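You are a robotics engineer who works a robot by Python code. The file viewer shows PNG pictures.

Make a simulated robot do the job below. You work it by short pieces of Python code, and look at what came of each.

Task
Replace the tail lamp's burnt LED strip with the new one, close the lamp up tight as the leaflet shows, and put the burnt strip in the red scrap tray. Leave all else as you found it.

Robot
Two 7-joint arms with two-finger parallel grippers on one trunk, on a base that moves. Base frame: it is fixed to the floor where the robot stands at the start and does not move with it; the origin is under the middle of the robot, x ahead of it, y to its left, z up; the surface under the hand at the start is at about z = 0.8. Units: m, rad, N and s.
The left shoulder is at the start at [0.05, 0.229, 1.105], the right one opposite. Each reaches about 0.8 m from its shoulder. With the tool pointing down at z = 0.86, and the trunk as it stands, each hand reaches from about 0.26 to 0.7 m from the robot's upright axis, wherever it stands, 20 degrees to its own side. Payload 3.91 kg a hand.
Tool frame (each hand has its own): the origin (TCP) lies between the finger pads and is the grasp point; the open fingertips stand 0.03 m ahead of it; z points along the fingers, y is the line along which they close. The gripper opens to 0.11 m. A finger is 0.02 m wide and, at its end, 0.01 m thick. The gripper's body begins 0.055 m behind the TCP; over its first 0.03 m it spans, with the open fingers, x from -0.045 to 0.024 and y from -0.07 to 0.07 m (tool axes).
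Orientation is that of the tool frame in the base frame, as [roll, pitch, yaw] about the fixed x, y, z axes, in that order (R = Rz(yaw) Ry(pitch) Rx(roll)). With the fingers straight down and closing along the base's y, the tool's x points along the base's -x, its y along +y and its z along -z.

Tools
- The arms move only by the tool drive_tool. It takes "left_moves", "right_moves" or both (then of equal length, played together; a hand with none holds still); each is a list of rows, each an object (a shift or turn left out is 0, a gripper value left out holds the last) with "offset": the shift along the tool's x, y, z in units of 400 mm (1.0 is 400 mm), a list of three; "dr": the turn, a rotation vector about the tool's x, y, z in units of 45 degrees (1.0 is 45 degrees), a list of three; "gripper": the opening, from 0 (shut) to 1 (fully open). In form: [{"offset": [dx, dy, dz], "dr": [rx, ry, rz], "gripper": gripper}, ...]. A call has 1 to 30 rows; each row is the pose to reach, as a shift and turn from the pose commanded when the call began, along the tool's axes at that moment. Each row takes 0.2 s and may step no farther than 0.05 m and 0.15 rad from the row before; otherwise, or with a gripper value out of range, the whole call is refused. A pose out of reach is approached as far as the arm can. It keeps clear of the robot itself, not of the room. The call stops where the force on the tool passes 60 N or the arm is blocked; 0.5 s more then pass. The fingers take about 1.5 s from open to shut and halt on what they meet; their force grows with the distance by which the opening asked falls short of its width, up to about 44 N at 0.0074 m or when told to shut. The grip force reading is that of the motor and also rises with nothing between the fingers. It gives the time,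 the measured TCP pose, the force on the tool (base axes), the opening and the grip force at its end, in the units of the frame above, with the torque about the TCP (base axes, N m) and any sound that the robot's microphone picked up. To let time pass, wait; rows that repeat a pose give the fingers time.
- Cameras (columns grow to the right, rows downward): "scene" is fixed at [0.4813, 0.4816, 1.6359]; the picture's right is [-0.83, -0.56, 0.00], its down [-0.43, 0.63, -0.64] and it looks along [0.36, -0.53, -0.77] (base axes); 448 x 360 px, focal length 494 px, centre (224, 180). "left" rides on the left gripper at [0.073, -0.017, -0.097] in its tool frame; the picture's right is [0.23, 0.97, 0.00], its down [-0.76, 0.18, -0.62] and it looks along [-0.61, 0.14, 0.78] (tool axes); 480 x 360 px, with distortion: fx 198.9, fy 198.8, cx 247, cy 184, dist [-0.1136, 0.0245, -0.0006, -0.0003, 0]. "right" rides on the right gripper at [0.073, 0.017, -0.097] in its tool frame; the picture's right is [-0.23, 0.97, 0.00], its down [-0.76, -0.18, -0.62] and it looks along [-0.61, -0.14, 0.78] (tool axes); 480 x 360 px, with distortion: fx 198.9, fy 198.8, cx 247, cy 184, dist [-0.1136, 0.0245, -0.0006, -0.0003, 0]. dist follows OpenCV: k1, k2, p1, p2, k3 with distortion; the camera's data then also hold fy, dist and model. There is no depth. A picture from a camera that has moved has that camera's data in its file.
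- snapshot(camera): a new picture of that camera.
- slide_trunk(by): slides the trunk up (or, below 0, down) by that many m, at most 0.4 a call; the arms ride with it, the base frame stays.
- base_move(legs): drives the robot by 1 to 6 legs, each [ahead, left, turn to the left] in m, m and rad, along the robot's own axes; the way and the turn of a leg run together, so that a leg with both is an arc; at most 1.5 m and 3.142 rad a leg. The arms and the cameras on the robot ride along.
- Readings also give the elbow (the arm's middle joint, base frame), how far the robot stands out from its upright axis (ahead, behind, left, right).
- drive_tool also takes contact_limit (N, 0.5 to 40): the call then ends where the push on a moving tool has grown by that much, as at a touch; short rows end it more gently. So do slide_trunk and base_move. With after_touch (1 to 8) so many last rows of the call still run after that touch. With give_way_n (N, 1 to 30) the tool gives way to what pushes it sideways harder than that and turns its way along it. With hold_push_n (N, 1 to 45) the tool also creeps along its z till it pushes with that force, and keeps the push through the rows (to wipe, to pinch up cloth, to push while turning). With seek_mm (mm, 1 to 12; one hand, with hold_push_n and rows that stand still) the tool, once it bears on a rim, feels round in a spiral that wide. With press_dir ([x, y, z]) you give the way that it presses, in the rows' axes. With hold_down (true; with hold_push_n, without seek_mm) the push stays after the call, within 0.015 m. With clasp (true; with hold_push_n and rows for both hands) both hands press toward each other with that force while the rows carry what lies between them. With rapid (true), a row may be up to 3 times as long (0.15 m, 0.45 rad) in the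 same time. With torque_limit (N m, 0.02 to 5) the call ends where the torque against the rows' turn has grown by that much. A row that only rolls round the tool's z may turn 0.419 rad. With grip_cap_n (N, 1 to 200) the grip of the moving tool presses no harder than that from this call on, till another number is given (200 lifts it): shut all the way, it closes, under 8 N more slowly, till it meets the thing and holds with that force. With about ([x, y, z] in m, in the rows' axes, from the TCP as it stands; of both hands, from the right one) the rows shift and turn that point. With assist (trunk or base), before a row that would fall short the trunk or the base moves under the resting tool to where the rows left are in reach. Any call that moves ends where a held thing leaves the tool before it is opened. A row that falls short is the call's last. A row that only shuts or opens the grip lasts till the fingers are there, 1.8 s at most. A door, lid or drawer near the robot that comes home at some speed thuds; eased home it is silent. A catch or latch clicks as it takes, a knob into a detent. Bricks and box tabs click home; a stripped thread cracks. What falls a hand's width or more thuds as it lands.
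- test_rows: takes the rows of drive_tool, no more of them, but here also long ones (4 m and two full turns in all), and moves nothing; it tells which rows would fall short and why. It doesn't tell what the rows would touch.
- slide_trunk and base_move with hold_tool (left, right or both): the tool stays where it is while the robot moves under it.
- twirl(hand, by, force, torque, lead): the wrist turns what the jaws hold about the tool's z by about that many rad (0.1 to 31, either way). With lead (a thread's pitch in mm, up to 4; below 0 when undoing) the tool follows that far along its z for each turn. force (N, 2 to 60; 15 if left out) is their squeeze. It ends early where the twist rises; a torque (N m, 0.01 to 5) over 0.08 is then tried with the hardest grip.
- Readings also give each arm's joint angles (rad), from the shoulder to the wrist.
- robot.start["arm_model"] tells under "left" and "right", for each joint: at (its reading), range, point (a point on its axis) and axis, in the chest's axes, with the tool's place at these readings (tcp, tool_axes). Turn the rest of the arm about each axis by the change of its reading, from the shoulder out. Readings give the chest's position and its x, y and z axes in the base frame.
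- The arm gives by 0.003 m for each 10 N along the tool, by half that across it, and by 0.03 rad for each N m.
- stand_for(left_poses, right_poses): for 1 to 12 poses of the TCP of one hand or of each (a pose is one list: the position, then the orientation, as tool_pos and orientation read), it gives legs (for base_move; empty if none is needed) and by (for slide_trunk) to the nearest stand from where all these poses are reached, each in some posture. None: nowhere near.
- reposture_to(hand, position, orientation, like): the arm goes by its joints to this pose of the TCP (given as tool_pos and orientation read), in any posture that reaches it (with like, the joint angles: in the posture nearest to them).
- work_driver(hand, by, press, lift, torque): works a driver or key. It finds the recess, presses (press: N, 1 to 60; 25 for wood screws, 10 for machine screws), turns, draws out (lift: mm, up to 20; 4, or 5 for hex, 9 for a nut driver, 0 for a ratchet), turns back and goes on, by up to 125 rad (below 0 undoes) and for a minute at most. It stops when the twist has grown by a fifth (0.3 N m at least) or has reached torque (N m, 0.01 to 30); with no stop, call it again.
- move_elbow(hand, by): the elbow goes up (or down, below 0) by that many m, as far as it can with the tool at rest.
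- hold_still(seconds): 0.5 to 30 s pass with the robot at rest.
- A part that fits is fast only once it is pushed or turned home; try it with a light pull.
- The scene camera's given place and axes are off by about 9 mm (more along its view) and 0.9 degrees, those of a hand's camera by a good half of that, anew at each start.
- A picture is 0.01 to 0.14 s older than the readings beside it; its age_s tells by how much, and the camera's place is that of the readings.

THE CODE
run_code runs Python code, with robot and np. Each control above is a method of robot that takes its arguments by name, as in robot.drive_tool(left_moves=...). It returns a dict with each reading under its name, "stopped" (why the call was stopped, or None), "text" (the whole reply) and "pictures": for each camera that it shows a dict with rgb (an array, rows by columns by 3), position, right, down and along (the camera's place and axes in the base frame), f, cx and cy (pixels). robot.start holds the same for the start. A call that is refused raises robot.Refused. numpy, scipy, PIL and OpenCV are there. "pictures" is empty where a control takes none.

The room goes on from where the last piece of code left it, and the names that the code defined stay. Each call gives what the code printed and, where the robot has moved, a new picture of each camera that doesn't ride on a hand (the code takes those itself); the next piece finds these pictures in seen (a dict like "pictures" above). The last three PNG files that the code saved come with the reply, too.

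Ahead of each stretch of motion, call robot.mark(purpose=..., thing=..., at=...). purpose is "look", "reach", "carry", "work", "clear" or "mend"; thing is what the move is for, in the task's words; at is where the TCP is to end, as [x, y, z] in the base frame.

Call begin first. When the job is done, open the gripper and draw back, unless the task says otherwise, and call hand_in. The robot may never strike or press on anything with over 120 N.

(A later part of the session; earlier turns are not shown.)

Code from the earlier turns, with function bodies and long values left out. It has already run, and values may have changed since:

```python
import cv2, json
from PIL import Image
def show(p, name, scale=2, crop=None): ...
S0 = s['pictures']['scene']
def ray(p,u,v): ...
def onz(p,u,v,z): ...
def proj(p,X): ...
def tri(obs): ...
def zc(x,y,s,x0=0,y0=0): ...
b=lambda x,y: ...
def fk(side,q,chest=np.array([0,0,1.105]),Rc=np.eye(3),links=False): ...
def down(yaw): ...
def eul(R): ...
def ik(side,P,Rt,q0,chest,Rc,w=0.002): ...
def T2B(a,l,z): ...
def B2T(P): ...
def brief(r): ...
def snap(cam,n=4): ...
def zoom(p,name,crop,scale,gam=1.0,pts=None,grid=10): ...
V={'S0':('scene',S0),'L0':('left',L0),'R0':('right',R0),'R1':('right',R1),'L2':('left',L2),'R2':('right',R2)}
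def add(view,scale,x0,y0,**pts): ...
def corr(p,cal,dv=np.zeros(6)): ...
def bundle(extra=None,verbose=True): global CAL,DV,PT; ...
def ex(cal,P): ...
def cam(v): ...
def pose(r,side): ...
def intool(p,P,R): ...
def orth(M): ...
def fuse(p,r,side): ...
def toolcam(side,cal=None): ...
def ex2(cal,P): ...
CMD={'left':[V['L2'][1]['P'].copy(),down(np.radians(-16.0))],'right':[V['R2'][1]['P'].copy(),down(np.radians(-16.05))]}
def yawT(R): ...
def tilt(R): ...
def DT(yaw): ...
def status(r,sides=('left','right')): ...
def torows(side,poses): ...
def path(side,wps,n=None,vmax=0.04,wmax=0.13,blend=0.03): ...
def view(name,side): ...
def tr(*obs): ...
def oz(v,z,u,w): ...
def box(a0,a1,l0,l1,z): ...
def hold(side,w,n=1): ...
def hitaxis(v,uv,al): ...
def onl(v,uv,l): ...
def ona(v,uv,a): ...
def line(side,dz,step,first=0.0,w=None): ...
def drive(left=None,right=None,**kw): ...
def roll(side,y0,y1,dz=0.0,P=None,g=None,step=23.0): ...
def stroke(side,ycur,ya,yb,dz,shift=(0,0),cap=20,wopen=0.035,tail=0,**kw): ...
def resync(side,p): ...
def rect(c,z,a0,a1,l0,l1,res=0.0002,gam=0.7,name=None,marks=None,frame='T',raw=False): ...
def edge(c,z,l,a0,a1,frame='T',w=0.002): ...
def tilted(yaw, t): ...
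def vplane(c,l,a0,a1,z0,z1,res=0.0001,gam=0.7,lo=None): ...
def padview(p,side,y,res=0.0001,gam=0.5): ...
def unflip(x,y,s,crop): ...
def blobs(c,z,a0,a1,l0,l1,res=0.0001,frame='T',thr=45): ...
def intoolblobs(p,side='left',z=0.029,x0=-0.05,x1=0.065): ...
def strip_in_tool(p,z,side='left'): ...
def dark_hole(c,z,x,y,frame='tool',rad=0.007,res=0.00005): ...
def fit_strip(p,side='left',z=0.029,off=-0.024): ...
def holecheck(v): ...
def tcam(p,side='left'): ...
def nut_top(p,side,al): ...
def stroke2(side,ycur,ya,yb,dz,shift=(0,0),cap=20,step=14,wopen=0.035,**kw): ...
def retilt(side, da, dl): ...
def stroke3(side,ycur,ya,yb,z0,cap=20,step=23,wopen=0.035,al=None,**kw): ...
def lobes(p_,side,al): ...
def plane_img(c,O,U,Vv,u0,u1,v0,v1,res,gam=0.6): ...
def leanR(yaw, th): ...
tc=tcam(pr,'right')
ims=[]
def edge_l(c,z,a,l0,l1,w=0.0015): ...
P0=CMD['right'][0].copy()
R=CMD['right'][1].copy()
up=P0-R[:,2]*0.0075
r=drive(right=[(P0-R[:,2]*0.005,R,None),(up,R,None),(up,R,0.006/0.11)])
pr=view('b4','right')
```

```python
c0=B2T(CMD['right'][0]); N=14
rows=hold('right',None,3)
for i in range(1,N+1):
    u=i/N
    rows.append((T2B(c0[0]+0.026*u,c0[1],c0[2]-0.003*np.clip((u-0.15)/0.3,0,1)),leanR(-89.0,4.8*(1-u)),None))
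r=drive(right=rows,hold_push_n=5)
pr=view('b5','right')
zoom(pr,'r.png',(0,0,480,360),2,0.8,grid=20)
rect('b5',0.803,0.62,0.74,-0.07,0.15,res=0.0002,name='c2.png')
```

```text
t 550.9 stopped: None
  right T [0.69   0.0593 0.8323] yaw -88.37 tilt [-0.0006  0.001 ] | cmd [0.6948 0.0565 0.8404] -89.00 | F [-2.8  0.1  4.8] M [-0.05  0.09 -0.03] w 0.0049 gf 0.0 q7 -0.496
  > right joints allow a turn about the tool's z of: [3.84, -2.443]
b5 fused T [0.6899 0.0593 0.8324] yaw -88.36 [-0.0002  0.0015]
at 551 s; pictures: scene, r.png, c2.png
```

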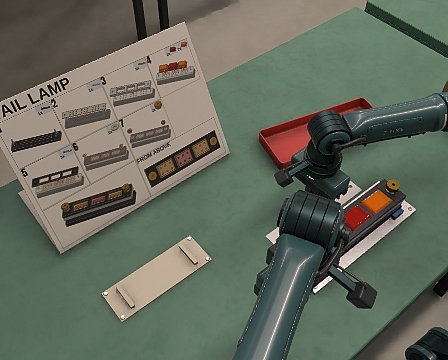

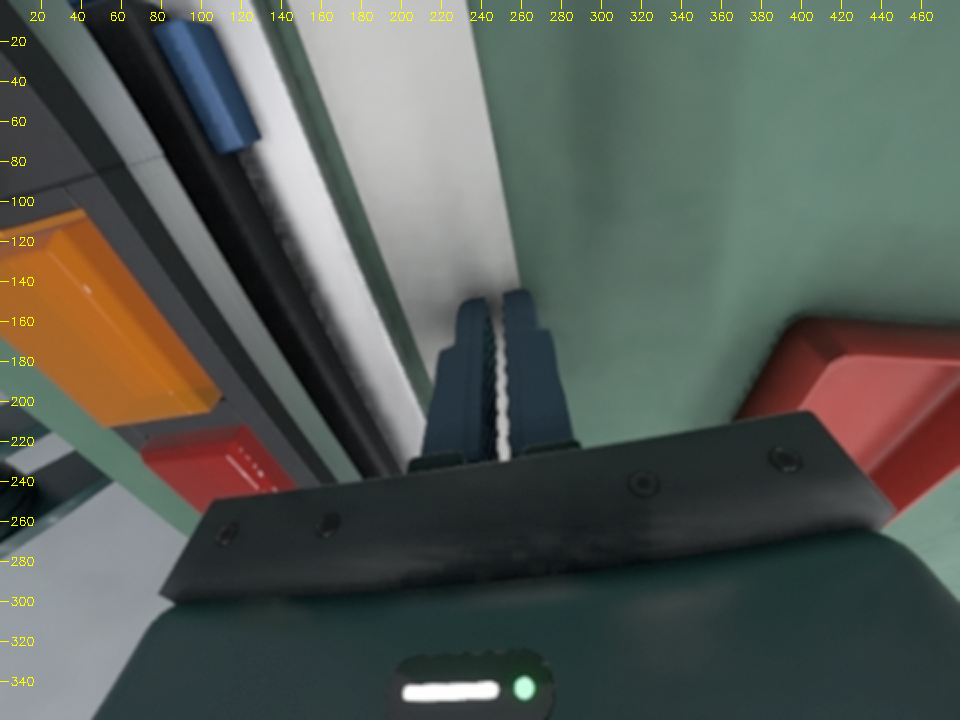

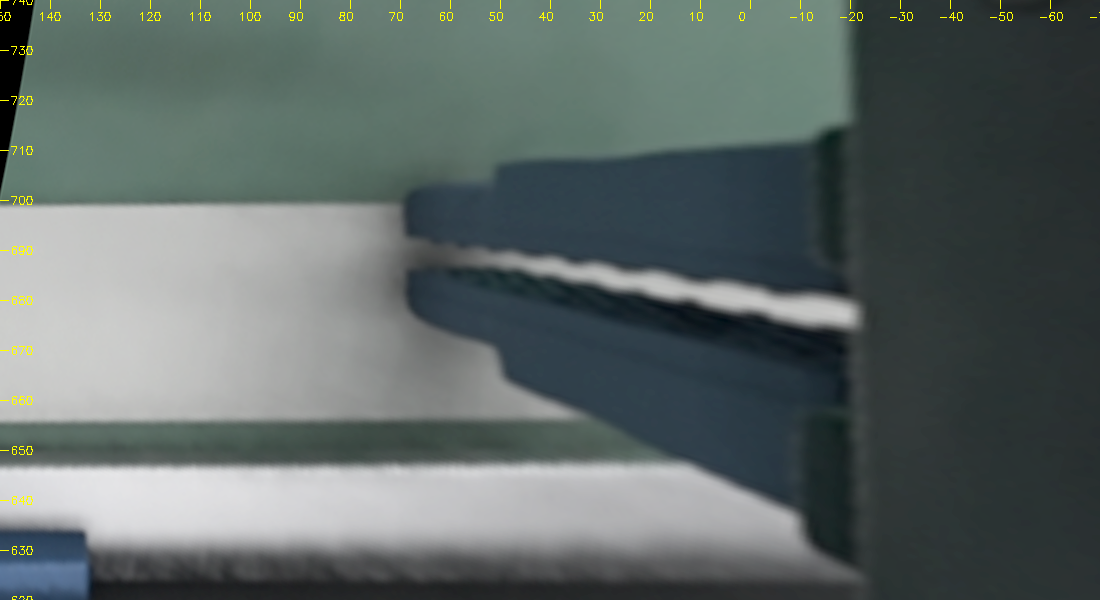

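```python
c0=B2T(CMD['right'][0]); CMD['right'][0]=T2B(c0[0],c0[1],0.8315); c0=B2T(CMD['right'][0])
rows=[(T2B(c0[0]+0.013*i/7,c0[1],c0[2]),CMD['right'][1].copy(),None) for i in range(1,8)]
r=drive(right=rows,hold_push_n=5)
pr=view('b6','right')
rect('b6',0.802,0.62,0.74,-0.07,0.15,res=0.0002,name='c2.png')
c=cam('b6')
print([round(edge(c,0.802,l,0.652,0.675),4) for l in (0.08,0.11,0.14)],[round(edge(c,0.802,l,0.695,0.72),4) for l in (0.08,0.11,0.14)])
```

```text
t 552.6 stopped: None
  right T [0.7041 0.0581 0.8327] yaw -88.37 tilt [-0.0026 -0.0001] | cmd [0.7078 0.0565 0.8315] -89.00 | F [-3.1 -0.8  5.2] M [-0.03  0.16 -0.01] w 0.006 gf 1.4 q7 -0.545
  > right joints allow a turn about the tool's z of: [3.665, -2.443]
b6 fused T [0.704  0.0581 0.8324] yaw -88.32 [-0.0025  0.0002]
[0.6584, 0.658, 0.6577] [0.7019, 0.7016, 0.7013]
at 553 s; pictures: scene, c2.png
```

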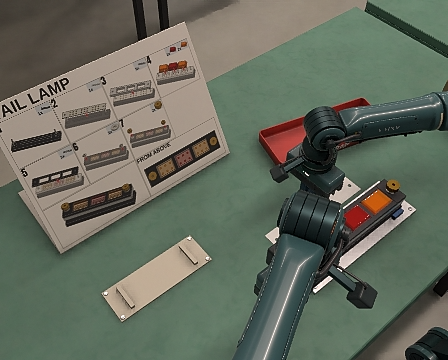

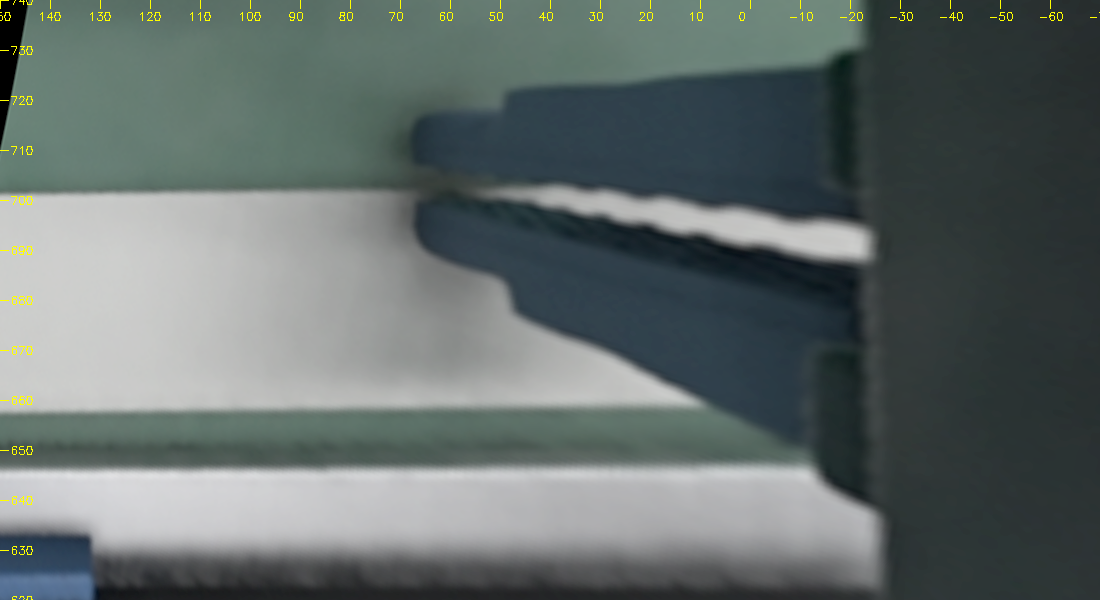

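```python
robot.mark(purpose='reach',thing='burnt LED strip',at=list(T2B(0.6797,0.057,0.8352)))
Rp=leanR(-89.6,-8.0); print(B2T(Rp[:,2]))
c0=B2T(CMD['right'][0])
rows=path('right',[((c0[0]-0.002,c0[1],0.843),None,0.010),((0.6803,0.0565,0.8455),Rp,0.044)],n=6,vmax=0.02,blend=0.006)+[(T2B(0.6803,0.0565,0.8455),Rp,0.044/0.11)]
r=drive(right=rows)
pr=view('b7','right'); c=cam('b7')
rect('b7',0.802,0.62,0.74,-0.07,0.15,res=0.0002,name='c2.png')
print('strip',[round(edge(c,0.8016,l,0.653,0.675),4) for l in (0.08,0.11,0.14)],[round(edge(c,0.8016,l,0.695,0.72),4) for l in (0.08,0.11,0.14)],'plate',[round(edge(c,0.808,l,0.644,0.654),4) for l in (0.08,0.11,0.14)])
w=r['right_width']
for nm,y in (('inner',-w/2),('outer',-w/2-0.01)): print(nm,B2T(pr['P']+pr['R']@np.array([0,y,0.0303])))
```

```text
[ 0.1392  0.     -0.9903]
t 554.0 stopped: None
  right T [0.6779 0.0588 0.8434] yaw -88.71 tilt [0.142  0.0052] | cmd [0.6803 0.0565 0.8455] -89.60 | F [0.  0.3 0.1] M [-0.   -0.02 -0.01] w 0.0442 gf 0.1 q7 -0.332
  > right joints allow a turn about the tool's z of: [3.84, -2.618]
b7 fused T [0.6776 0.0596 0.8438] yaw -88.78 [0.1421 0.004 ]
strip [0.6571, 0.6567, 0.6564] [0.7007, 0.7003, 0.6999] plate [0.6481, 0.6477, 0.6476]
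inner [0.6601 0.0593 0.8107]
outer [0.6502 0.0591 0.8092]
at 554 s; pictures: scene, c2.png
```

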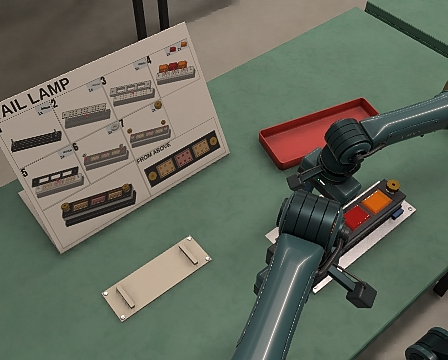

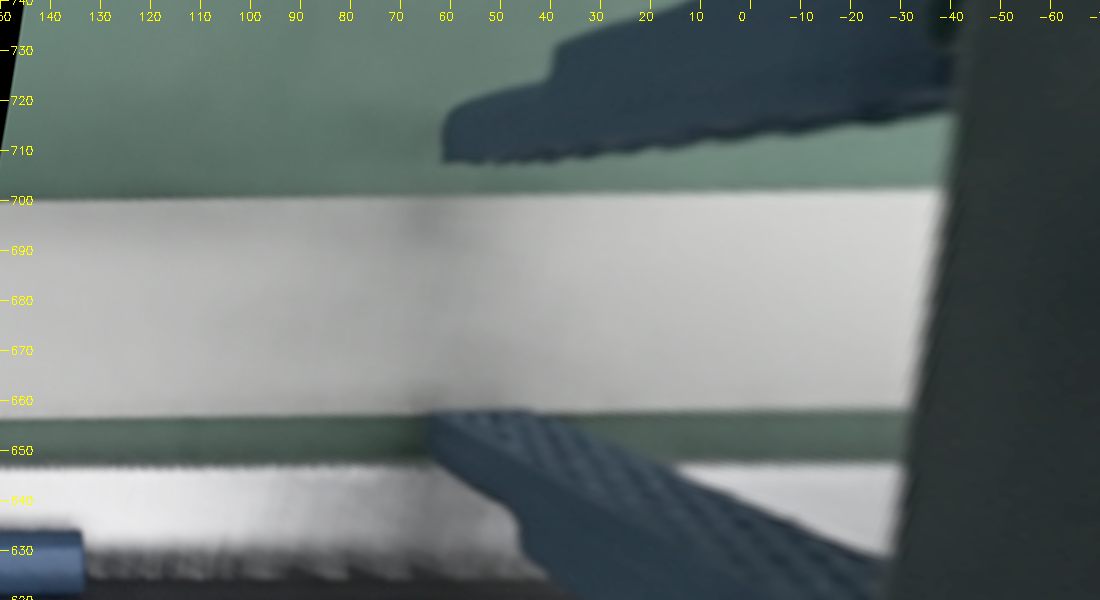

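```python
robot.mark(purpose='work',thing='burnt LED strip',at=list(T2B(0.689,0.057,0.8352)))
P0=CMD['right'][0].copy(); R=CMD['right'][1].copy(); P1=P0+R[:,2]*0.006
rows=[(P0+R[:,2]*0.003,R,None),(P1,R,None),(P1,R,None),(P1,R,None)]+[(P1+T2B(0.012*i/6,0,0),R,None) for i in range(1,7)]
r=drive(right=rows,hold_push_n=3)
pr=view('b8','right'); c=cam('b8')
rect('b8',0.802,0.62,0.74,-0.07,0.15,res=0.0002,name='c2.png')
print('strip',[round(edge(c,0.8016,l,0.653,0.68),4) for l in (0.08,0.11,0.14)],[round(edge(c,0.8016,l,0.695,0.725),4) for l in (0.08,0.11,0.14)],'plate',[round(edge(c,0.808,l,0.644,0.654),4) for l in (0.08,0.11,0.14)])
w=r['right_width']
for nm,y in (('inner',-w/2),('outer',-w/2-0.01)): print(nm,B2T(pr['P']+pr['R']@np.array([0,y,0.0303])))
```

```text
t 556.4 stopped: None
  right T [0.6903 0.0583 0.835 ] yaw -88.66 tilt [0.1361 0.0042] | cmd [0.6931 0.0565 0.8396] -89.60 | F [-2.2 -0.1  2.2] M [-0.03  0.18  0.04] w 0.0443 gf 0.3 q7 -0.38
  > right joints allow a turn about the tool's z of: [3.84, -2.618]
b8 fused T [0.6904 0.0583 0.8358] yaw -88.68 [0.1357 0.0028]
strip [0.6637, 0.6633, 0.6628] [0.7073, 0.7069, 0.7064] plate [0.6488, 0.6486, 0.6486]
inner [0.6725 0.0579 0.8027]
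outer [0.6626 0.0576 0.8014]
at 556 s; pictures: scene, c2.png
```

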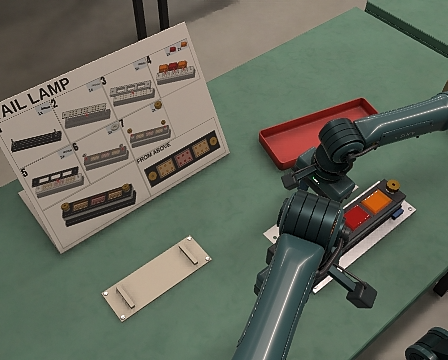

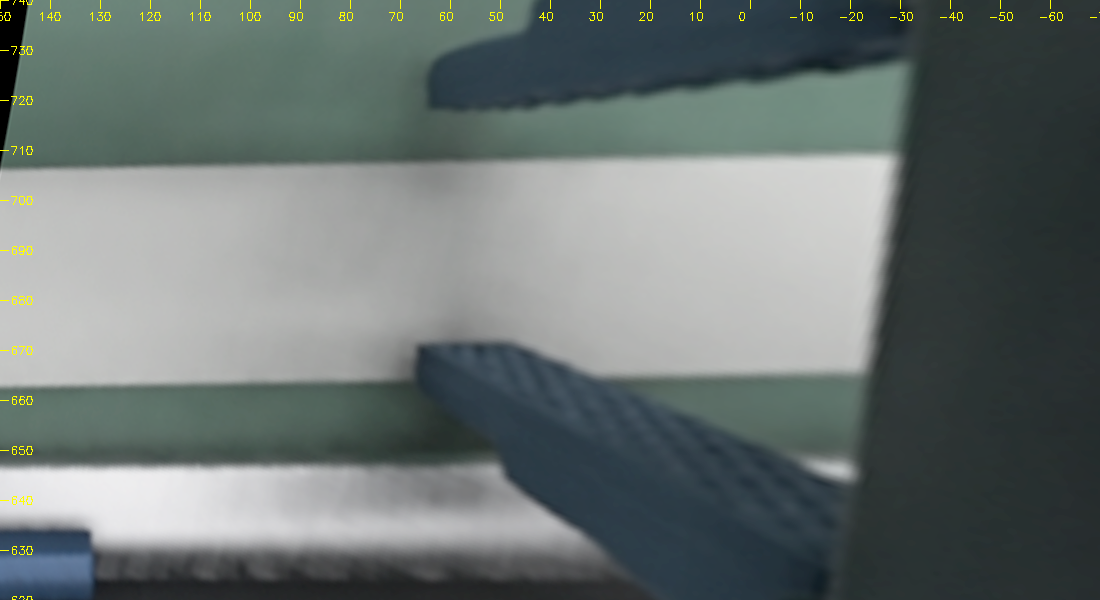

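```python
robot.mark(purpose='reach',thing='burnt LED strip',at=list(T2B(0.6859,0.057,0.8305)))
c0=B2T(CMD['right'][0]); CMD['right'][0]=T2B(c0[0],c0[1],0.8345)
Rg=DT(-90.0)
rows=path('right',[((c0[0]-0.001,c0[1],0.8405),None,0.045),((0.6883,0.0555,0.8415),Rg,0.0495)],n=5,vmax=0.02,blend=0.004)+[(T2B(0.6883,0.0555,0.8415),Rg,0.0495/0.11)]
r=drive(right=rows)
pr=view('b9','right'); c=cam('b9')
rect('b9',0.802,0.62,0.74,-0.07,0.15,res=0.0002,name='c2.png')
print('strip',[round(edge(c,0.8016,l,0.655,0.68),4) for l in (0.08,0.11,0.14)],[round(edge(c,0.8016,l,0.695,0.725),4) for l in (0.08,0.11,0.14)],'plate',[round(edge(c,0.808,l,0.644,0.654),4) for l in (0.08,0.11,0.14)])
w=r['right_width']
for nm,y in (('inner',-w/2),('outer',-w/2-0.01),('far',w/2)): print(nm,B2T(pr['P']+pr['R']@np.array([0,y,0.0303])))
```

```text
t 558.2 stopped: None
  right T [0.6857 0.0579 0.8417] yaw -89.23 tilt [-0.0017  0.008 ] | cmd [0.6883 0.0555 0.8415] -90.00 | F [-0.2  0.3 -0.4] M [0.01 0.   0.06] w 0.0495 gf 0.0 q7 -0.461
  > right joints allow a turn about the tool's z of: [3.84, -2.443]
b9 fused T [0.6864 0.0583 0.8413] yaw -89.22 [-0.0014  0.0072]
strip [0.6635, 0.6631, 0.6626] [0.7071, 0.7066, 0.7062] plate [0.6486, 0.6485, 0.6483]
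inner [0.6616 0.0581 0.811 ]
outer [0.6516 0.058  0.811 ]
far [0.7111 0.0588 0.8109]
at 558 s; pictures: scene, c2.png
```

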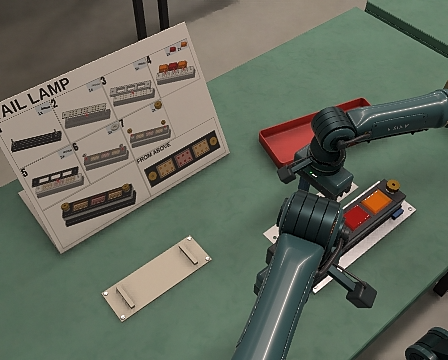

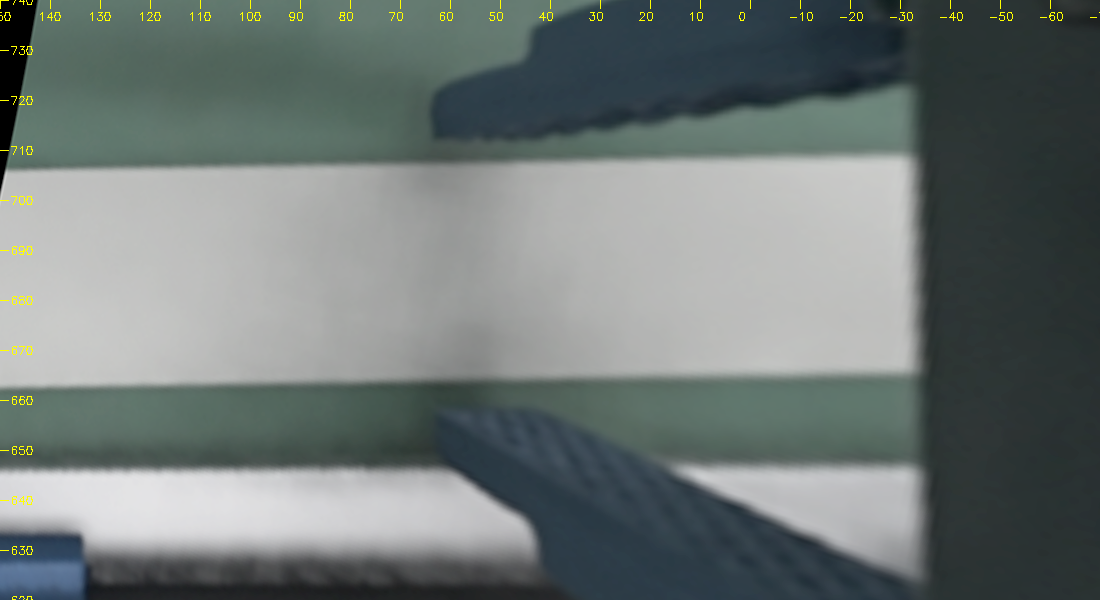

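```python
c0=B2T(CMD['right'][0]); R=CMD['right'][1].copy()
rows=[(T2B(c0[0]-0.0004,c0[1],z),R,None) for z in (0.838,0.835,0.833,0.832,0.831,0.830,0.829,0.828,0.827,0.826)]
r=drive(right=rows,contact_limit=3.5)
pr=view('b10','right'); tc=tcam(pr,'right')
rect(tc,0.029,-0.03,0.04,-0.045,0.045,res=0.0001,name='c2.png',frame='tool')
```

```text
t 560.6 stopped: stopped in row 9 (right hand): the force on the tool changed by as much as was asked; the commanded pose now lies on the row's line, as far along as the tool got
  right T [0.6854 0.0571 0.8308] yaw -89.23 tilt [-0.0017  0.005 ] | cmd [0.6854 0.0571 0.8308] -90.00 | F [ 1.2 -0.5  0.4] M [-0.01 -0.    0.04] w 0.0495 gf 0.0 q7 -0.463
  > right joints allow a turn about the tool's z of: [3.84, -2.443]
  > stopped in row 9 (right hand): the force on the tool changed by as much as was asked; the commanded pose now lies on the row's line, as far along as the tool got
b10 fused T [0.6856 0.0579 0.8308] yaw -89.27 [-0.001   0.0051]
at 561 s; pictures: scene, c2.png
```

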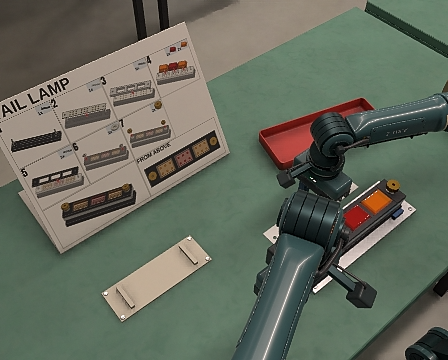

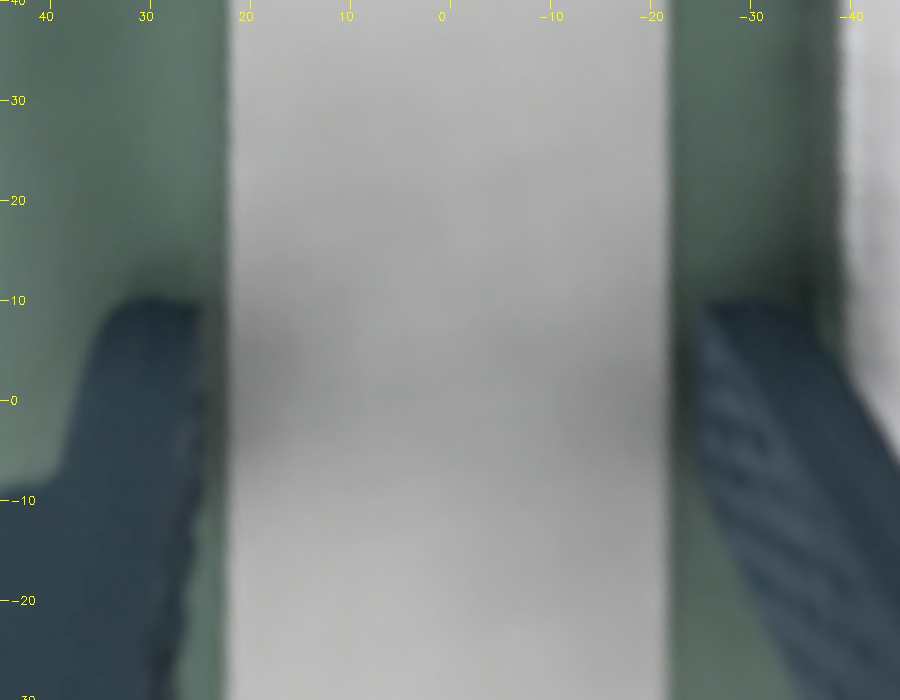

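```python
P1=CMD['right'][0]-np.array([0,0,0.0009]); R=CMD['right'][1].copy()
r=drive(right=[(P1,R,None),(P1,R,0.0),(P1,R,0.0),(P1,R,0.0)],grip_cap_n=12)
if 0.038<r['right_width']<0.046:
    robot.mark(purpose='carry',thing='burnt LED strip',at=list(T2B(0.815,-0.111,0.836)))
    r=drive(right=line('right',0.007,0.002))
pr=view('b11','right'); tc=tcam(pr,'right')
zoom(pr,'r.png',(0,0,480,360),2,0.8,grid=20)
print([round(edge_l(dict(tc),0.029,x,0.018,0.026) if False else 0,4) for x in (0.02,)])
rect(tc,0.029,-0.13,0.10,-0.045,0.045,res=0.00025,name='c2.png',frame='tool')
```

```text
t 561.8 stopped: None
  right T [0.6854 0.057  0.8308] yaw -89.23 tilt [0.0005 0.005 ] | cmd [0.6879 0.0555 0.8299] -90.00 | F [-0.2 -0.5  3. ] M [ 0.02 -0.   -0.01] w 0.0438 gf 12.0 q7 -0.463
  > left_mean force: [0.05, 0.12, -0.04]
  > right_mean force: [-0.22, -0.51, 2.89]
  > right joints allow a turn about the tool's z of: [3.84, -2.443]
t 562.9 stopped: None
  right T [0.6859 0.0588 0.8364] yaw -89.23 tilt [0.0005 0.007 ] | cmd [0.6879 0.0555 0.8369] -90.00 | F [-0.2  0.3  0.1] M [-0.03 -0.03  0.  ] w 0.0438 gf 12.2 q7 -0.459
  > right joints allow a turn about the tool's z of: [3.84, -2.443]
b11 fused T [0.686  0.0588 0.8364] yaw -89.24 [0.0003 0.0064]
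[0]
at 563 s; pictures: scene, r.png, c2.png
```

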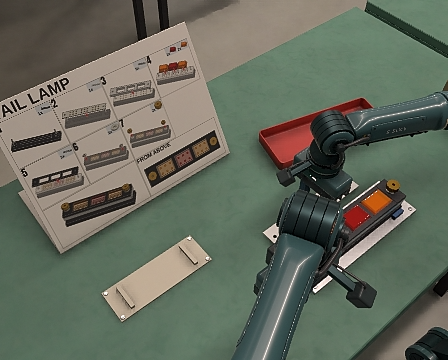

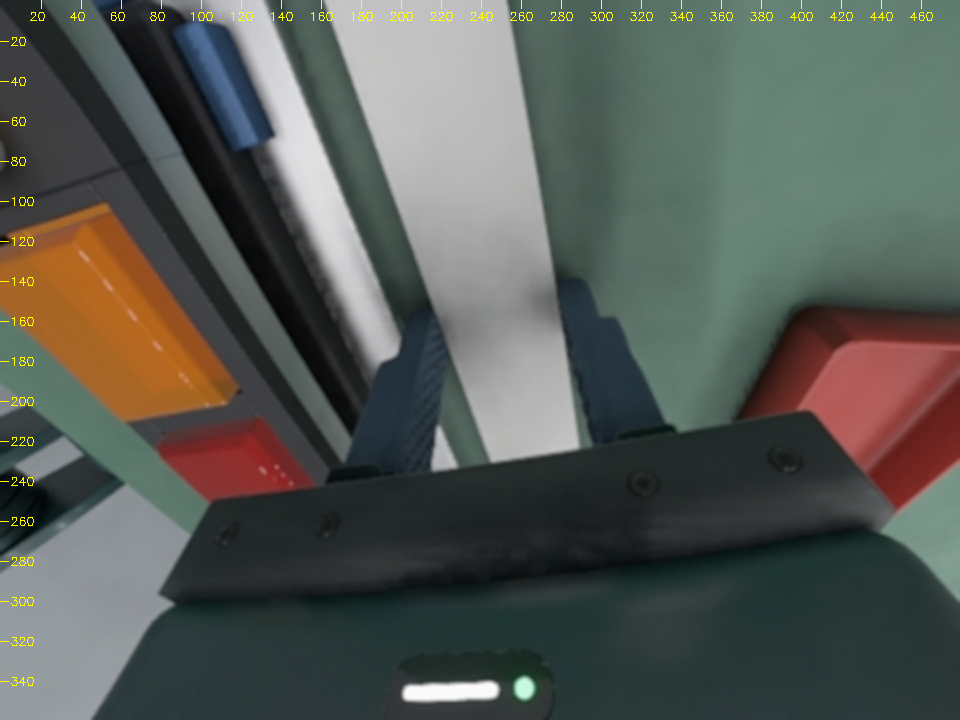

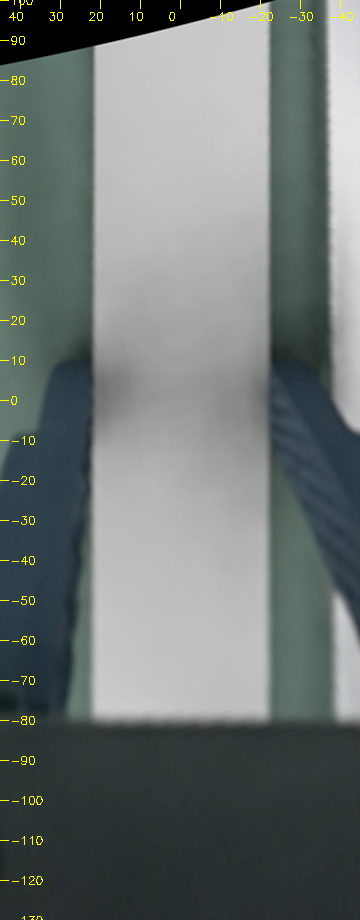

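```python
print(oz('b11',0.832,399,154), oz('b1',0.832,397,130))
TR=np.array([0.8134,-0.110])
Rt=DT(-105.0)
rows=path('right',[((0.695,0.050,0.878),DT(-91),None),((TR[0]+0.002,TR[1]-0.002,0.880),Rt,None),((TR[0]+0.002,TR[1]-0.002,0.868),Rt,None)],vmax=0.016,blend=0.018)
print(len(rows)); print([tuple(B2T(P).round(3)) for P,R,g in rows][:8])
t=robot.test_rows(right_moves=torows('right',rows+[(T2B(TR[0]+0.002,TR[1]-0.002,0.83),Rt,None)]))
print(t['text'])
```

```text
[0.7796 0.058  0.832 ] [0.7835 0.0541 0.832 ]
22
[(np.float64(0.688), np.float64(0.055), np.float64(0.838)), (np.float64(0.689), np.float64(0.055), np.float64(0.843)), (np.float64(0.69), np.float64(0.054), np.float64(0.85)), (np.float64(0.692), np.float64(0.052), np.float64(0.861)), (np.float64(0.696), np.float64(0.048), np.float64(0.871)), (np.float64(0.702), np.float64(0.04), np.float64(0.877)), (np.float64(0.711), np.float64(0.029), np.float64(0.878)), (np.float64(0.72), np.float64(0.017), np.float64(0.878))]
every row is in reach
at 563 s; pictures: scene
```

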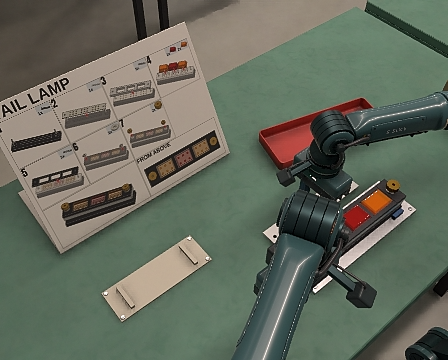

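```python
mk=[(0.7285,-0.2346),(0.799,0.038),(0.897,0.016),(0.829,-0.260)]
ims=[rect(k,0.832,0.70,0.93,-0.29,0.09,res=0.0006,marks=mk,gam=0.8) for k in ('b1','b11','l_b','R26')]
Image.fromarray(np.vstack([np.hstack(ims[:2]),np.hstack(ims[2:])])).save('c1.png')
ims=[rect(k,0.832,0.70,0.93,-0.29,0.09,res=0.0006,marks=mk,gam=0.8) for k in ('S0','L25','R2','L26')]
Image.fromarray(np.vstack([np.hstack(ims[:2]),np.hstack(ims[2:])])).save('c2.png')
```

```text
at 563 s; pictures: c1.png, c2.png
```

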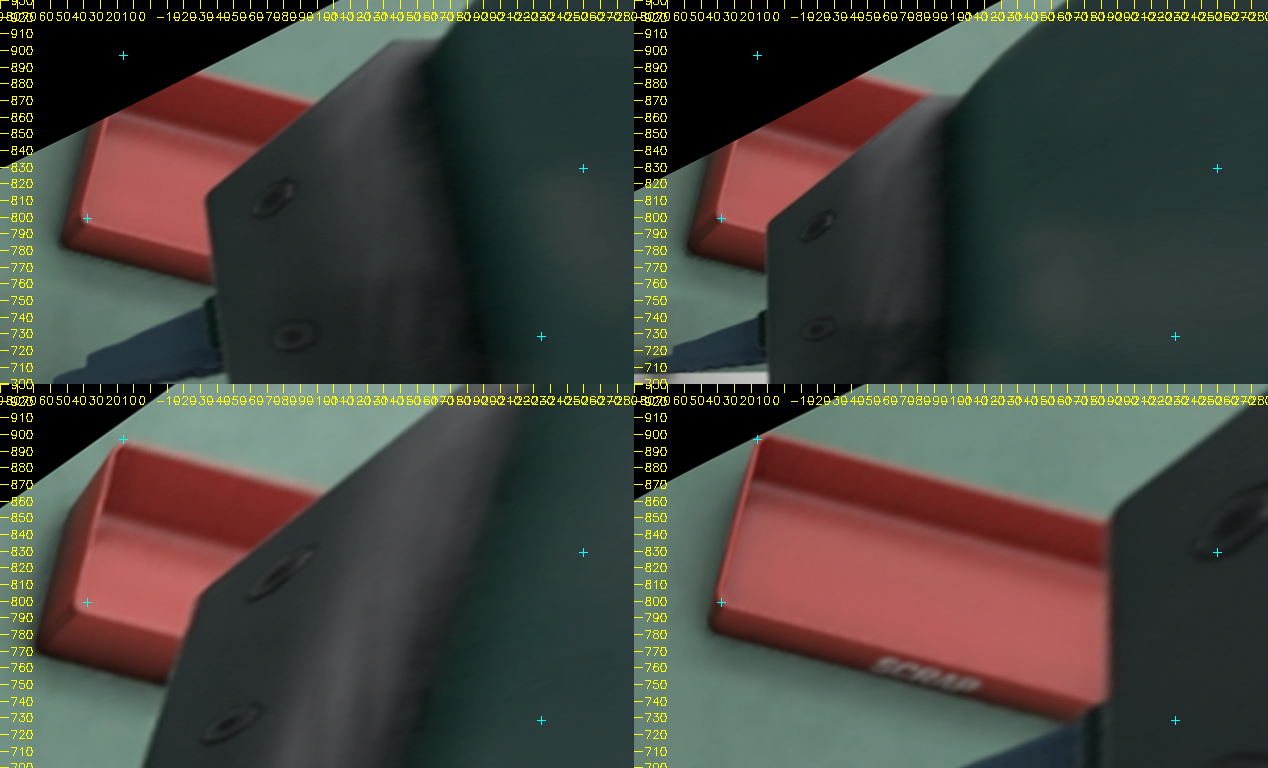

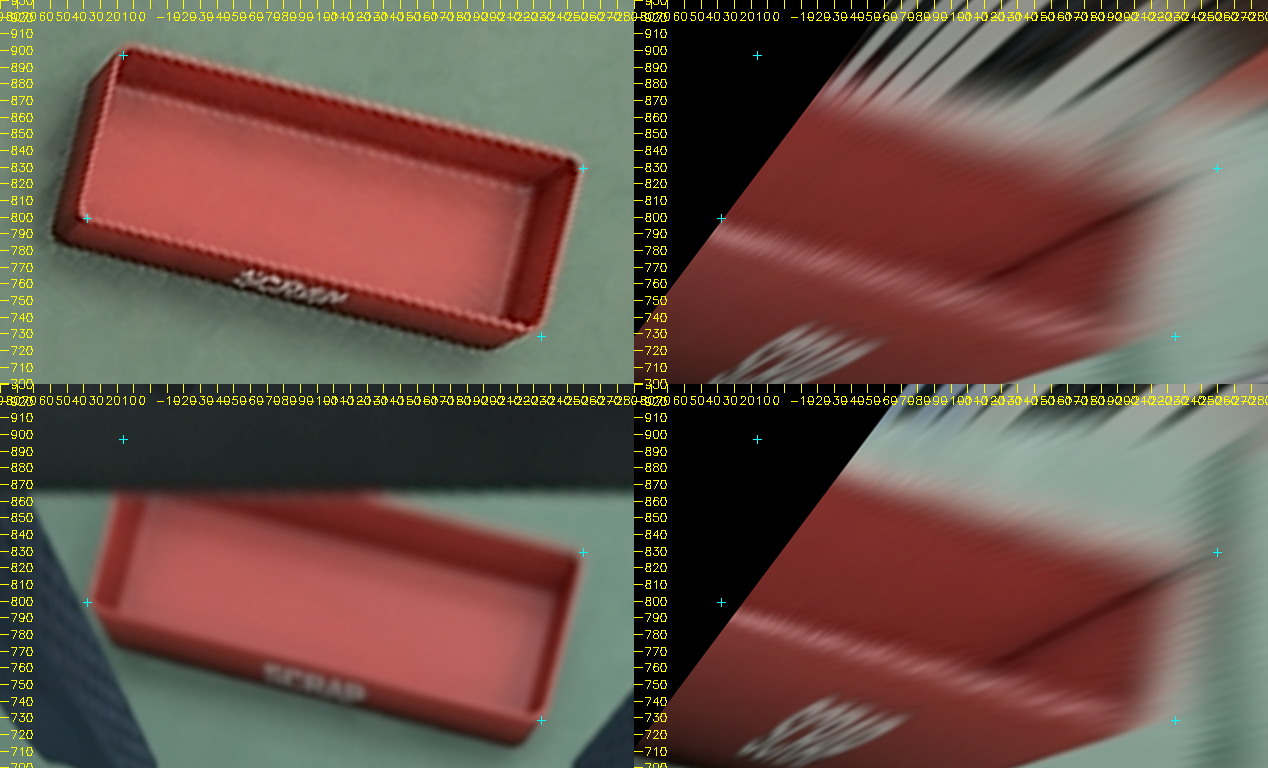

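```python
rows=path('right',[((0.695,0.050,0.878),DT(-91),None),((TR[0]+0.003,TR[1]-0.001,0.880),Rt,None),((TR[0]+0.003,TR[1]-0.001,0.871),Rt,None)],vmax=0.016,blend=0.018)
r=drive(right=rows)
pr=view('b12','right')
zoom(pr,'r.png',(0,0,480,360),2,0.8,grid=20)
p=snap('scene',4); zoom(p,'s.png',(230,60,430,230),4,0.8)
```

```text
t 567.7 stopped: None
  right T [ 0.8162 -0.1076  0.8692] yaw -104.41 tilt [0.0011 0.0018] | cmd [ 0.8164 -0.111   0.871 ] -105.00 | F [ 0.1 -0.1 -0.4] M [ 0.01 -0.02 -0.02] w 0.0438 gf 12.3 q7 -0.827
  > right joints allow a turn about the tool's z of: [3.84, -2.094]
b12 fused T [ 0.8164 -0.1072  0.8696] yaw -104.38 [0.002  0.0023]
at 568 s; pictures: scene, r.png, s.png
```

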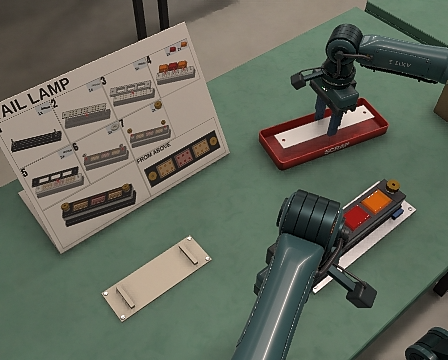

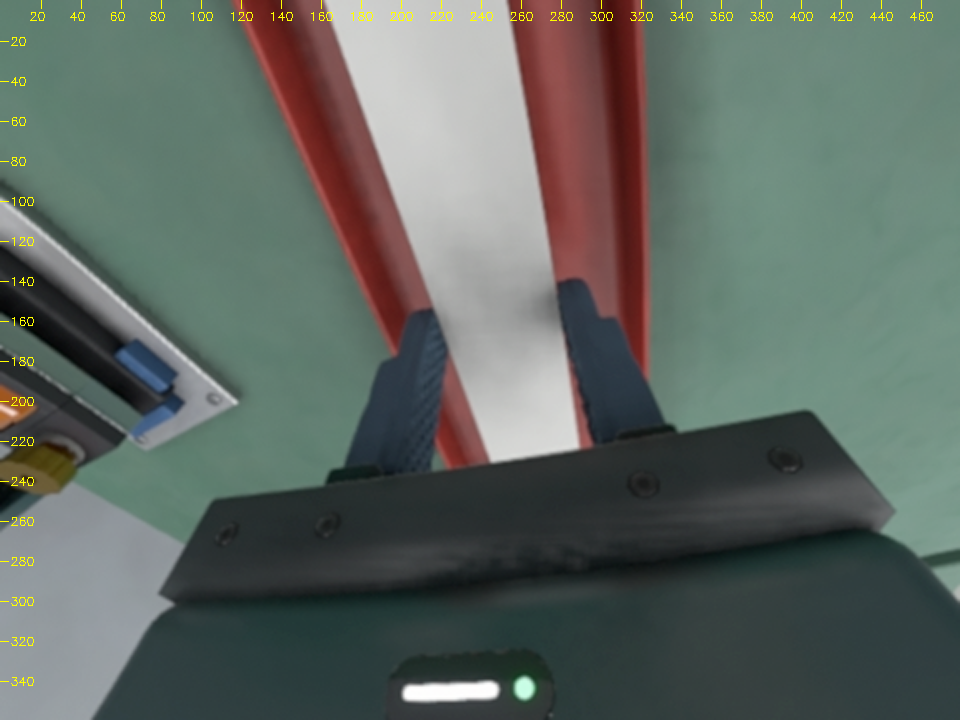

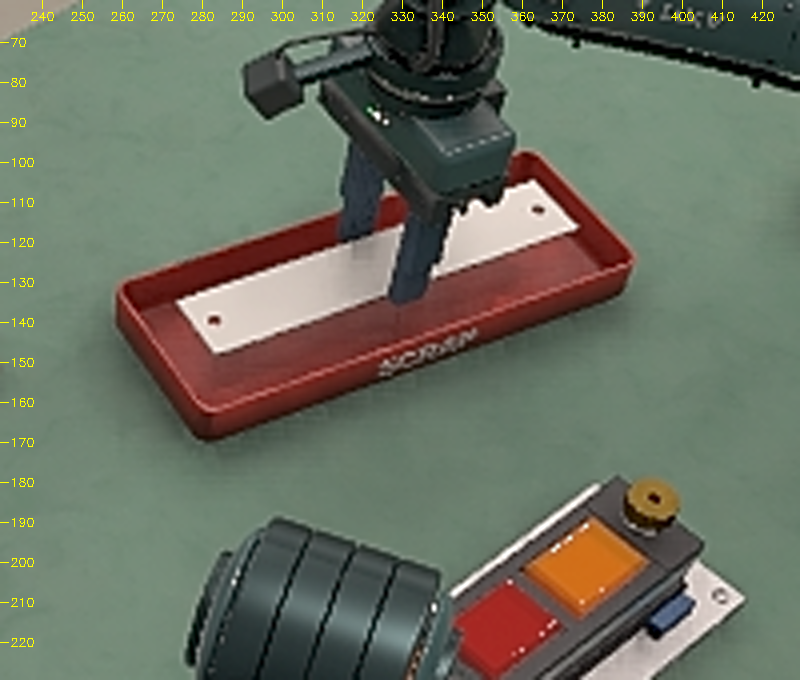

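```python
V['S_b']=('scene',p)
f=lambda x,y,z: oz('S_b',z,*zc(x,y,4,230,60))
ax=np.array([np.sin(np.radians(14.3)),np.cos(np.radians(14.3)),0]); ay=np.array([ax[1],-ax[0],0]); C=np.r_[TR,0]
for nm,pts,z in (('strip',[(176,301),(218,354),(535,181),(579,228)],0.8405),('rim L',[(158,350)],0.832),('rim R',[(586,205)],0.832),('rim near',[(420,337)],0.832),('rim far',[(250,243)],0.832)):
    print(nm,[(round(float((f(x,y,z)-C)@ax),4),round(float((f(x,y,z)-C)@ay),4)) for x,y in pts])
```

```text
strip [(0.1245, 0.0235), (0.1229, -0.0216), (-0.117, 0.0242), (-0.1168, -0.0199)]
rim L [(0.1469, 0.0012)]
rim R [(-0.1397, 0.0014)]
rim near [(0.0092, -0.0497)]
rim far [(0.0581, 0.0545)]
at 568 s; pictures: none, as the robot has not moved
```

```python
c0=B2T(CMD['right'][0]); R=CMD['right'][1].copy()
zs=[0.866,0.861,0.856,0.851,0.846,0.842,0.839,0.837,0.8355,0.834,0.833,0.832,0.831,0.830,0.829]
r=drive(right=[(T2B(c0[0],c0[1],z),R,None) for z in zs],contact_limit=2.5)
pr=view('b13','right')
zoom(pr,'r.png',(0,0,480,360),2,0.8,grid=20)
```

```text
t 570.5 stopped: stopped in row 11 (right hand): the force on the tool changed by as much as was asked; the commanded pose now lies on the row's line, as far along as the tool got
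  right T [ 0.8154 -0.1069  0.8338] yaw -104.24 tilt [0.002  0.0015] | cmd [ 0.8154 -0.1069  0.8338] -105.00 | F [-0.2 -0.5 -0.5] M [0.03 0.04 0.02] w 0.0438 gf 12.4 q7 -0.852
  > right joints allow a turn about the tool's z of: [3.84, -2.094]
  > stopped in row 11 (right hand): the force on the tool changed by as much as was asked; the commanded pose now lies on the row's line, as far along as the tool got
b13 fused T [ 0.8161 -0.1071  0.8338] yaw -104.28 [0.0018 0.002 ]
at 570 s; pictures: scene, r.png
```

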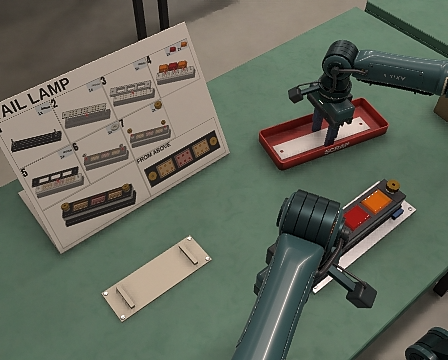

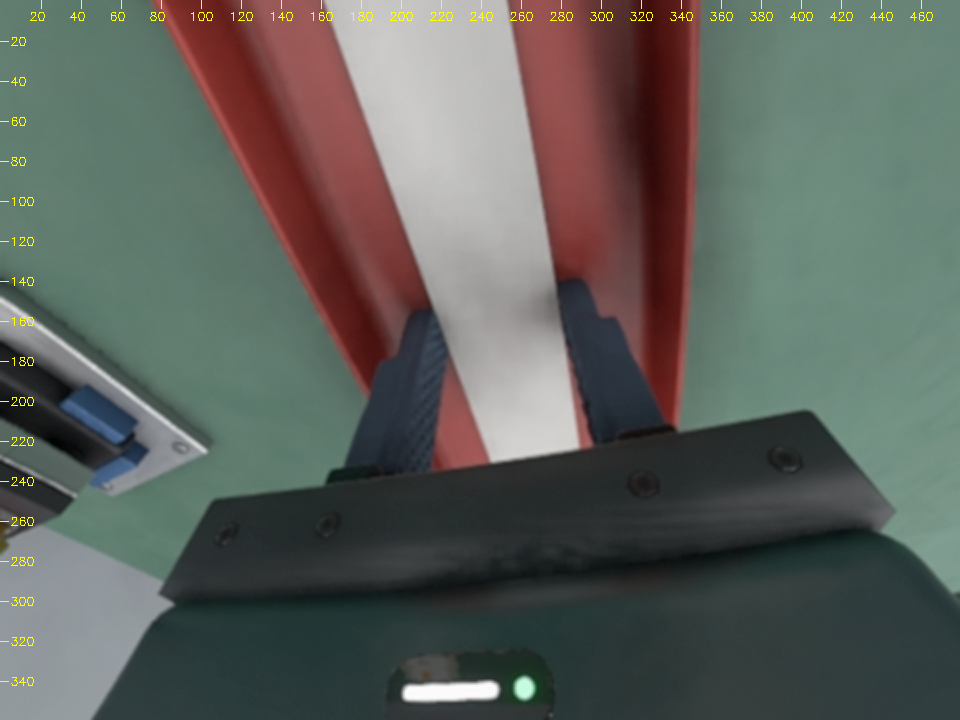

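```python
robot.mark(purpose='clear',thing='burnt LED strip',at=list(T2B(0.58,-0.22,1.0)))
c0=B2T(CMD['right'][0]); R=CMD['right'][1].copy()
r=drive(right=[(T2B(c0[0],c0[1],c0[2]+0.0005),R,0.058/0.11)],quiet=True)
print(r['right_width'],r['stopped'])
rows=path('right',[((c0[0]-0.003,c0[1],0.90),None,0.058),((0.74,-0.15,0.965),DT(-95),0.075),((0.58,-0.22,1.0),DT(-70),0.085)],vmax=0.038,blend=0.025)
r=drive(right=rows)
pr=view('f1','right'); pl=view('f2','left')
zoom(pr,'r.png',(0,0,480,360),2,0.8,grid=20)
zoom(pl,'l.png',(0,0,480,360),2,0.8,grid=20)
p=snap('scene',8); zoom(p,'s.png',(230,70,440,310),4,0.8)
```

```text
0.0576 None
t 574.2 stopped: None
  right T [ 0.5797 -0.22    0.9995] yaw -69.35 tilt [ 0.0005 -0.003 ] | cmd [ 0.58 -0.22  1.  ] -70.00 | F [-1.1 -0.5  0.4] M [ 0.01 -0.02  0.  ] w 0.085 gf 0.2 q7 -0.969
  > right joints allow a turn about the tool's z of: [3.84, -1.92]
f1 fused T [ 0.5797 -0.2191  0.9996] yaw -69.31 [-0.0002 -0.0022]
f2 fused T [0.5203 0.3093 0.9805] yaw 0.22 [-0.0003  0.004 ]
at 574 s; pictures: scene, r.png, l.png, s.png
```

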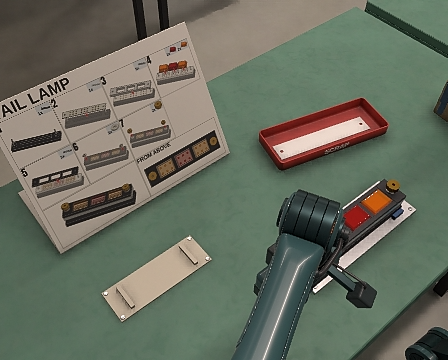

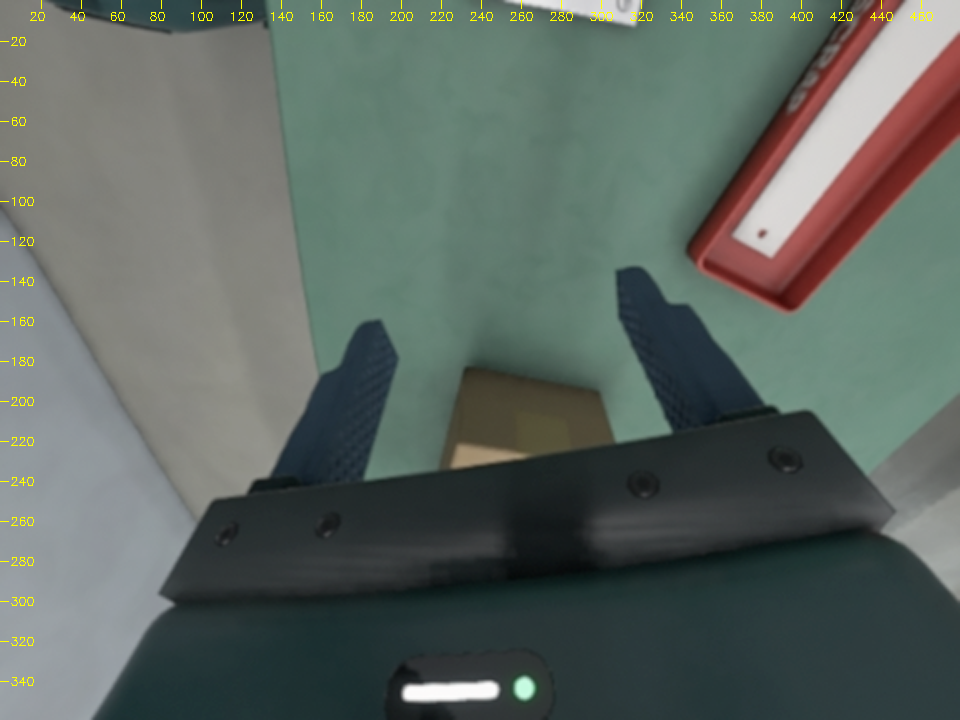

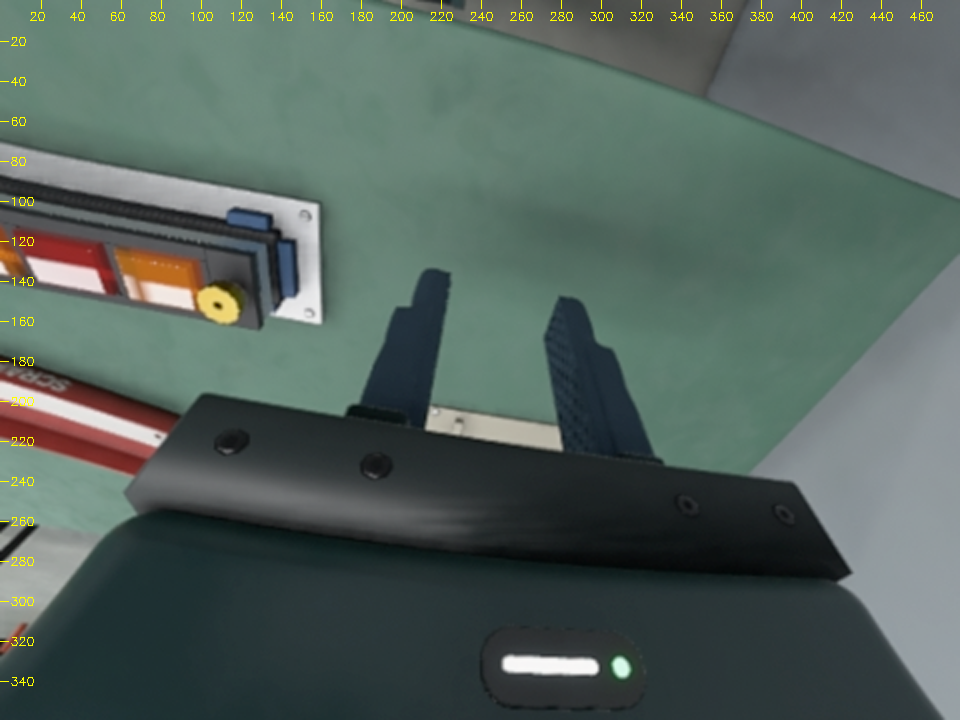

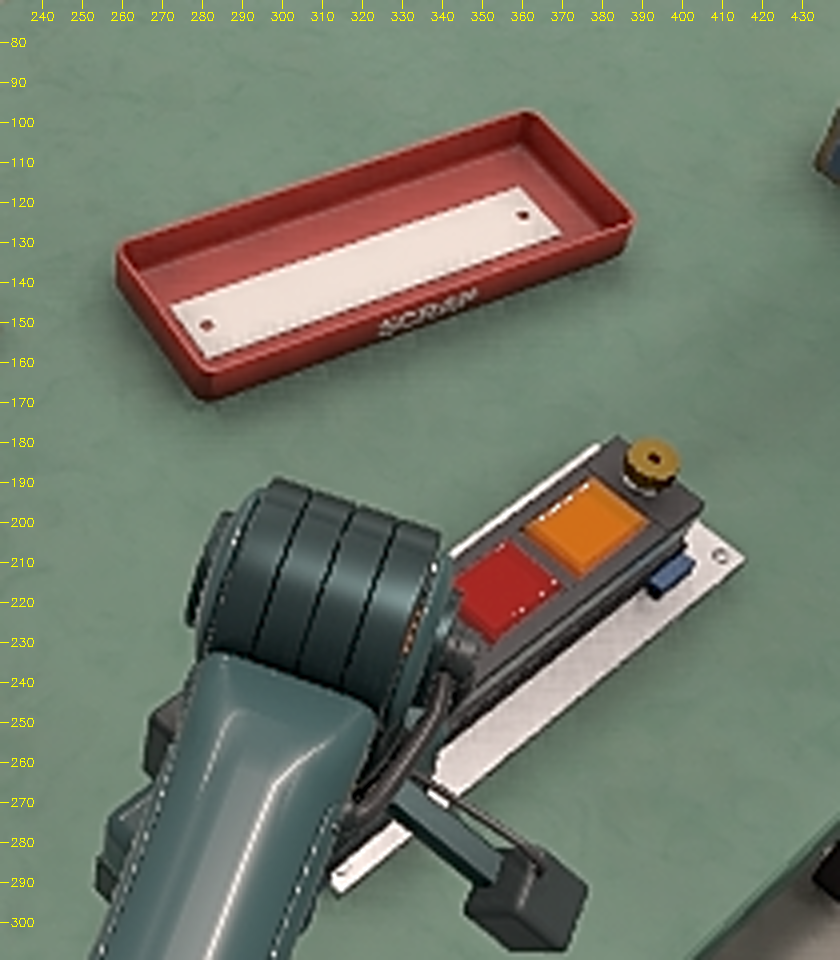

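```python
A=zoom(S0,None,(0,0,448,360),1.5,0.9,grid=0); B=zoom(p,None,(0,0,448,360),1.5,0.9,grid=0)
Image.fromarray(np.hstack([A,B])).save('c1.png')
zoom(p,'c2.png',(0,20,240,260),4,0.8,grid=0)
A=zoom(S0,None,(340,170,420,235),7,0.7,grid=0); B=zoom(p,None,(340,170,420,235),7,0.7,grid=0)
Image.fromarray(np.hstack([A,B])).save('c3.png')
```

```text
at 574 s; pictures: c1.png, c2.png, c3.png
```

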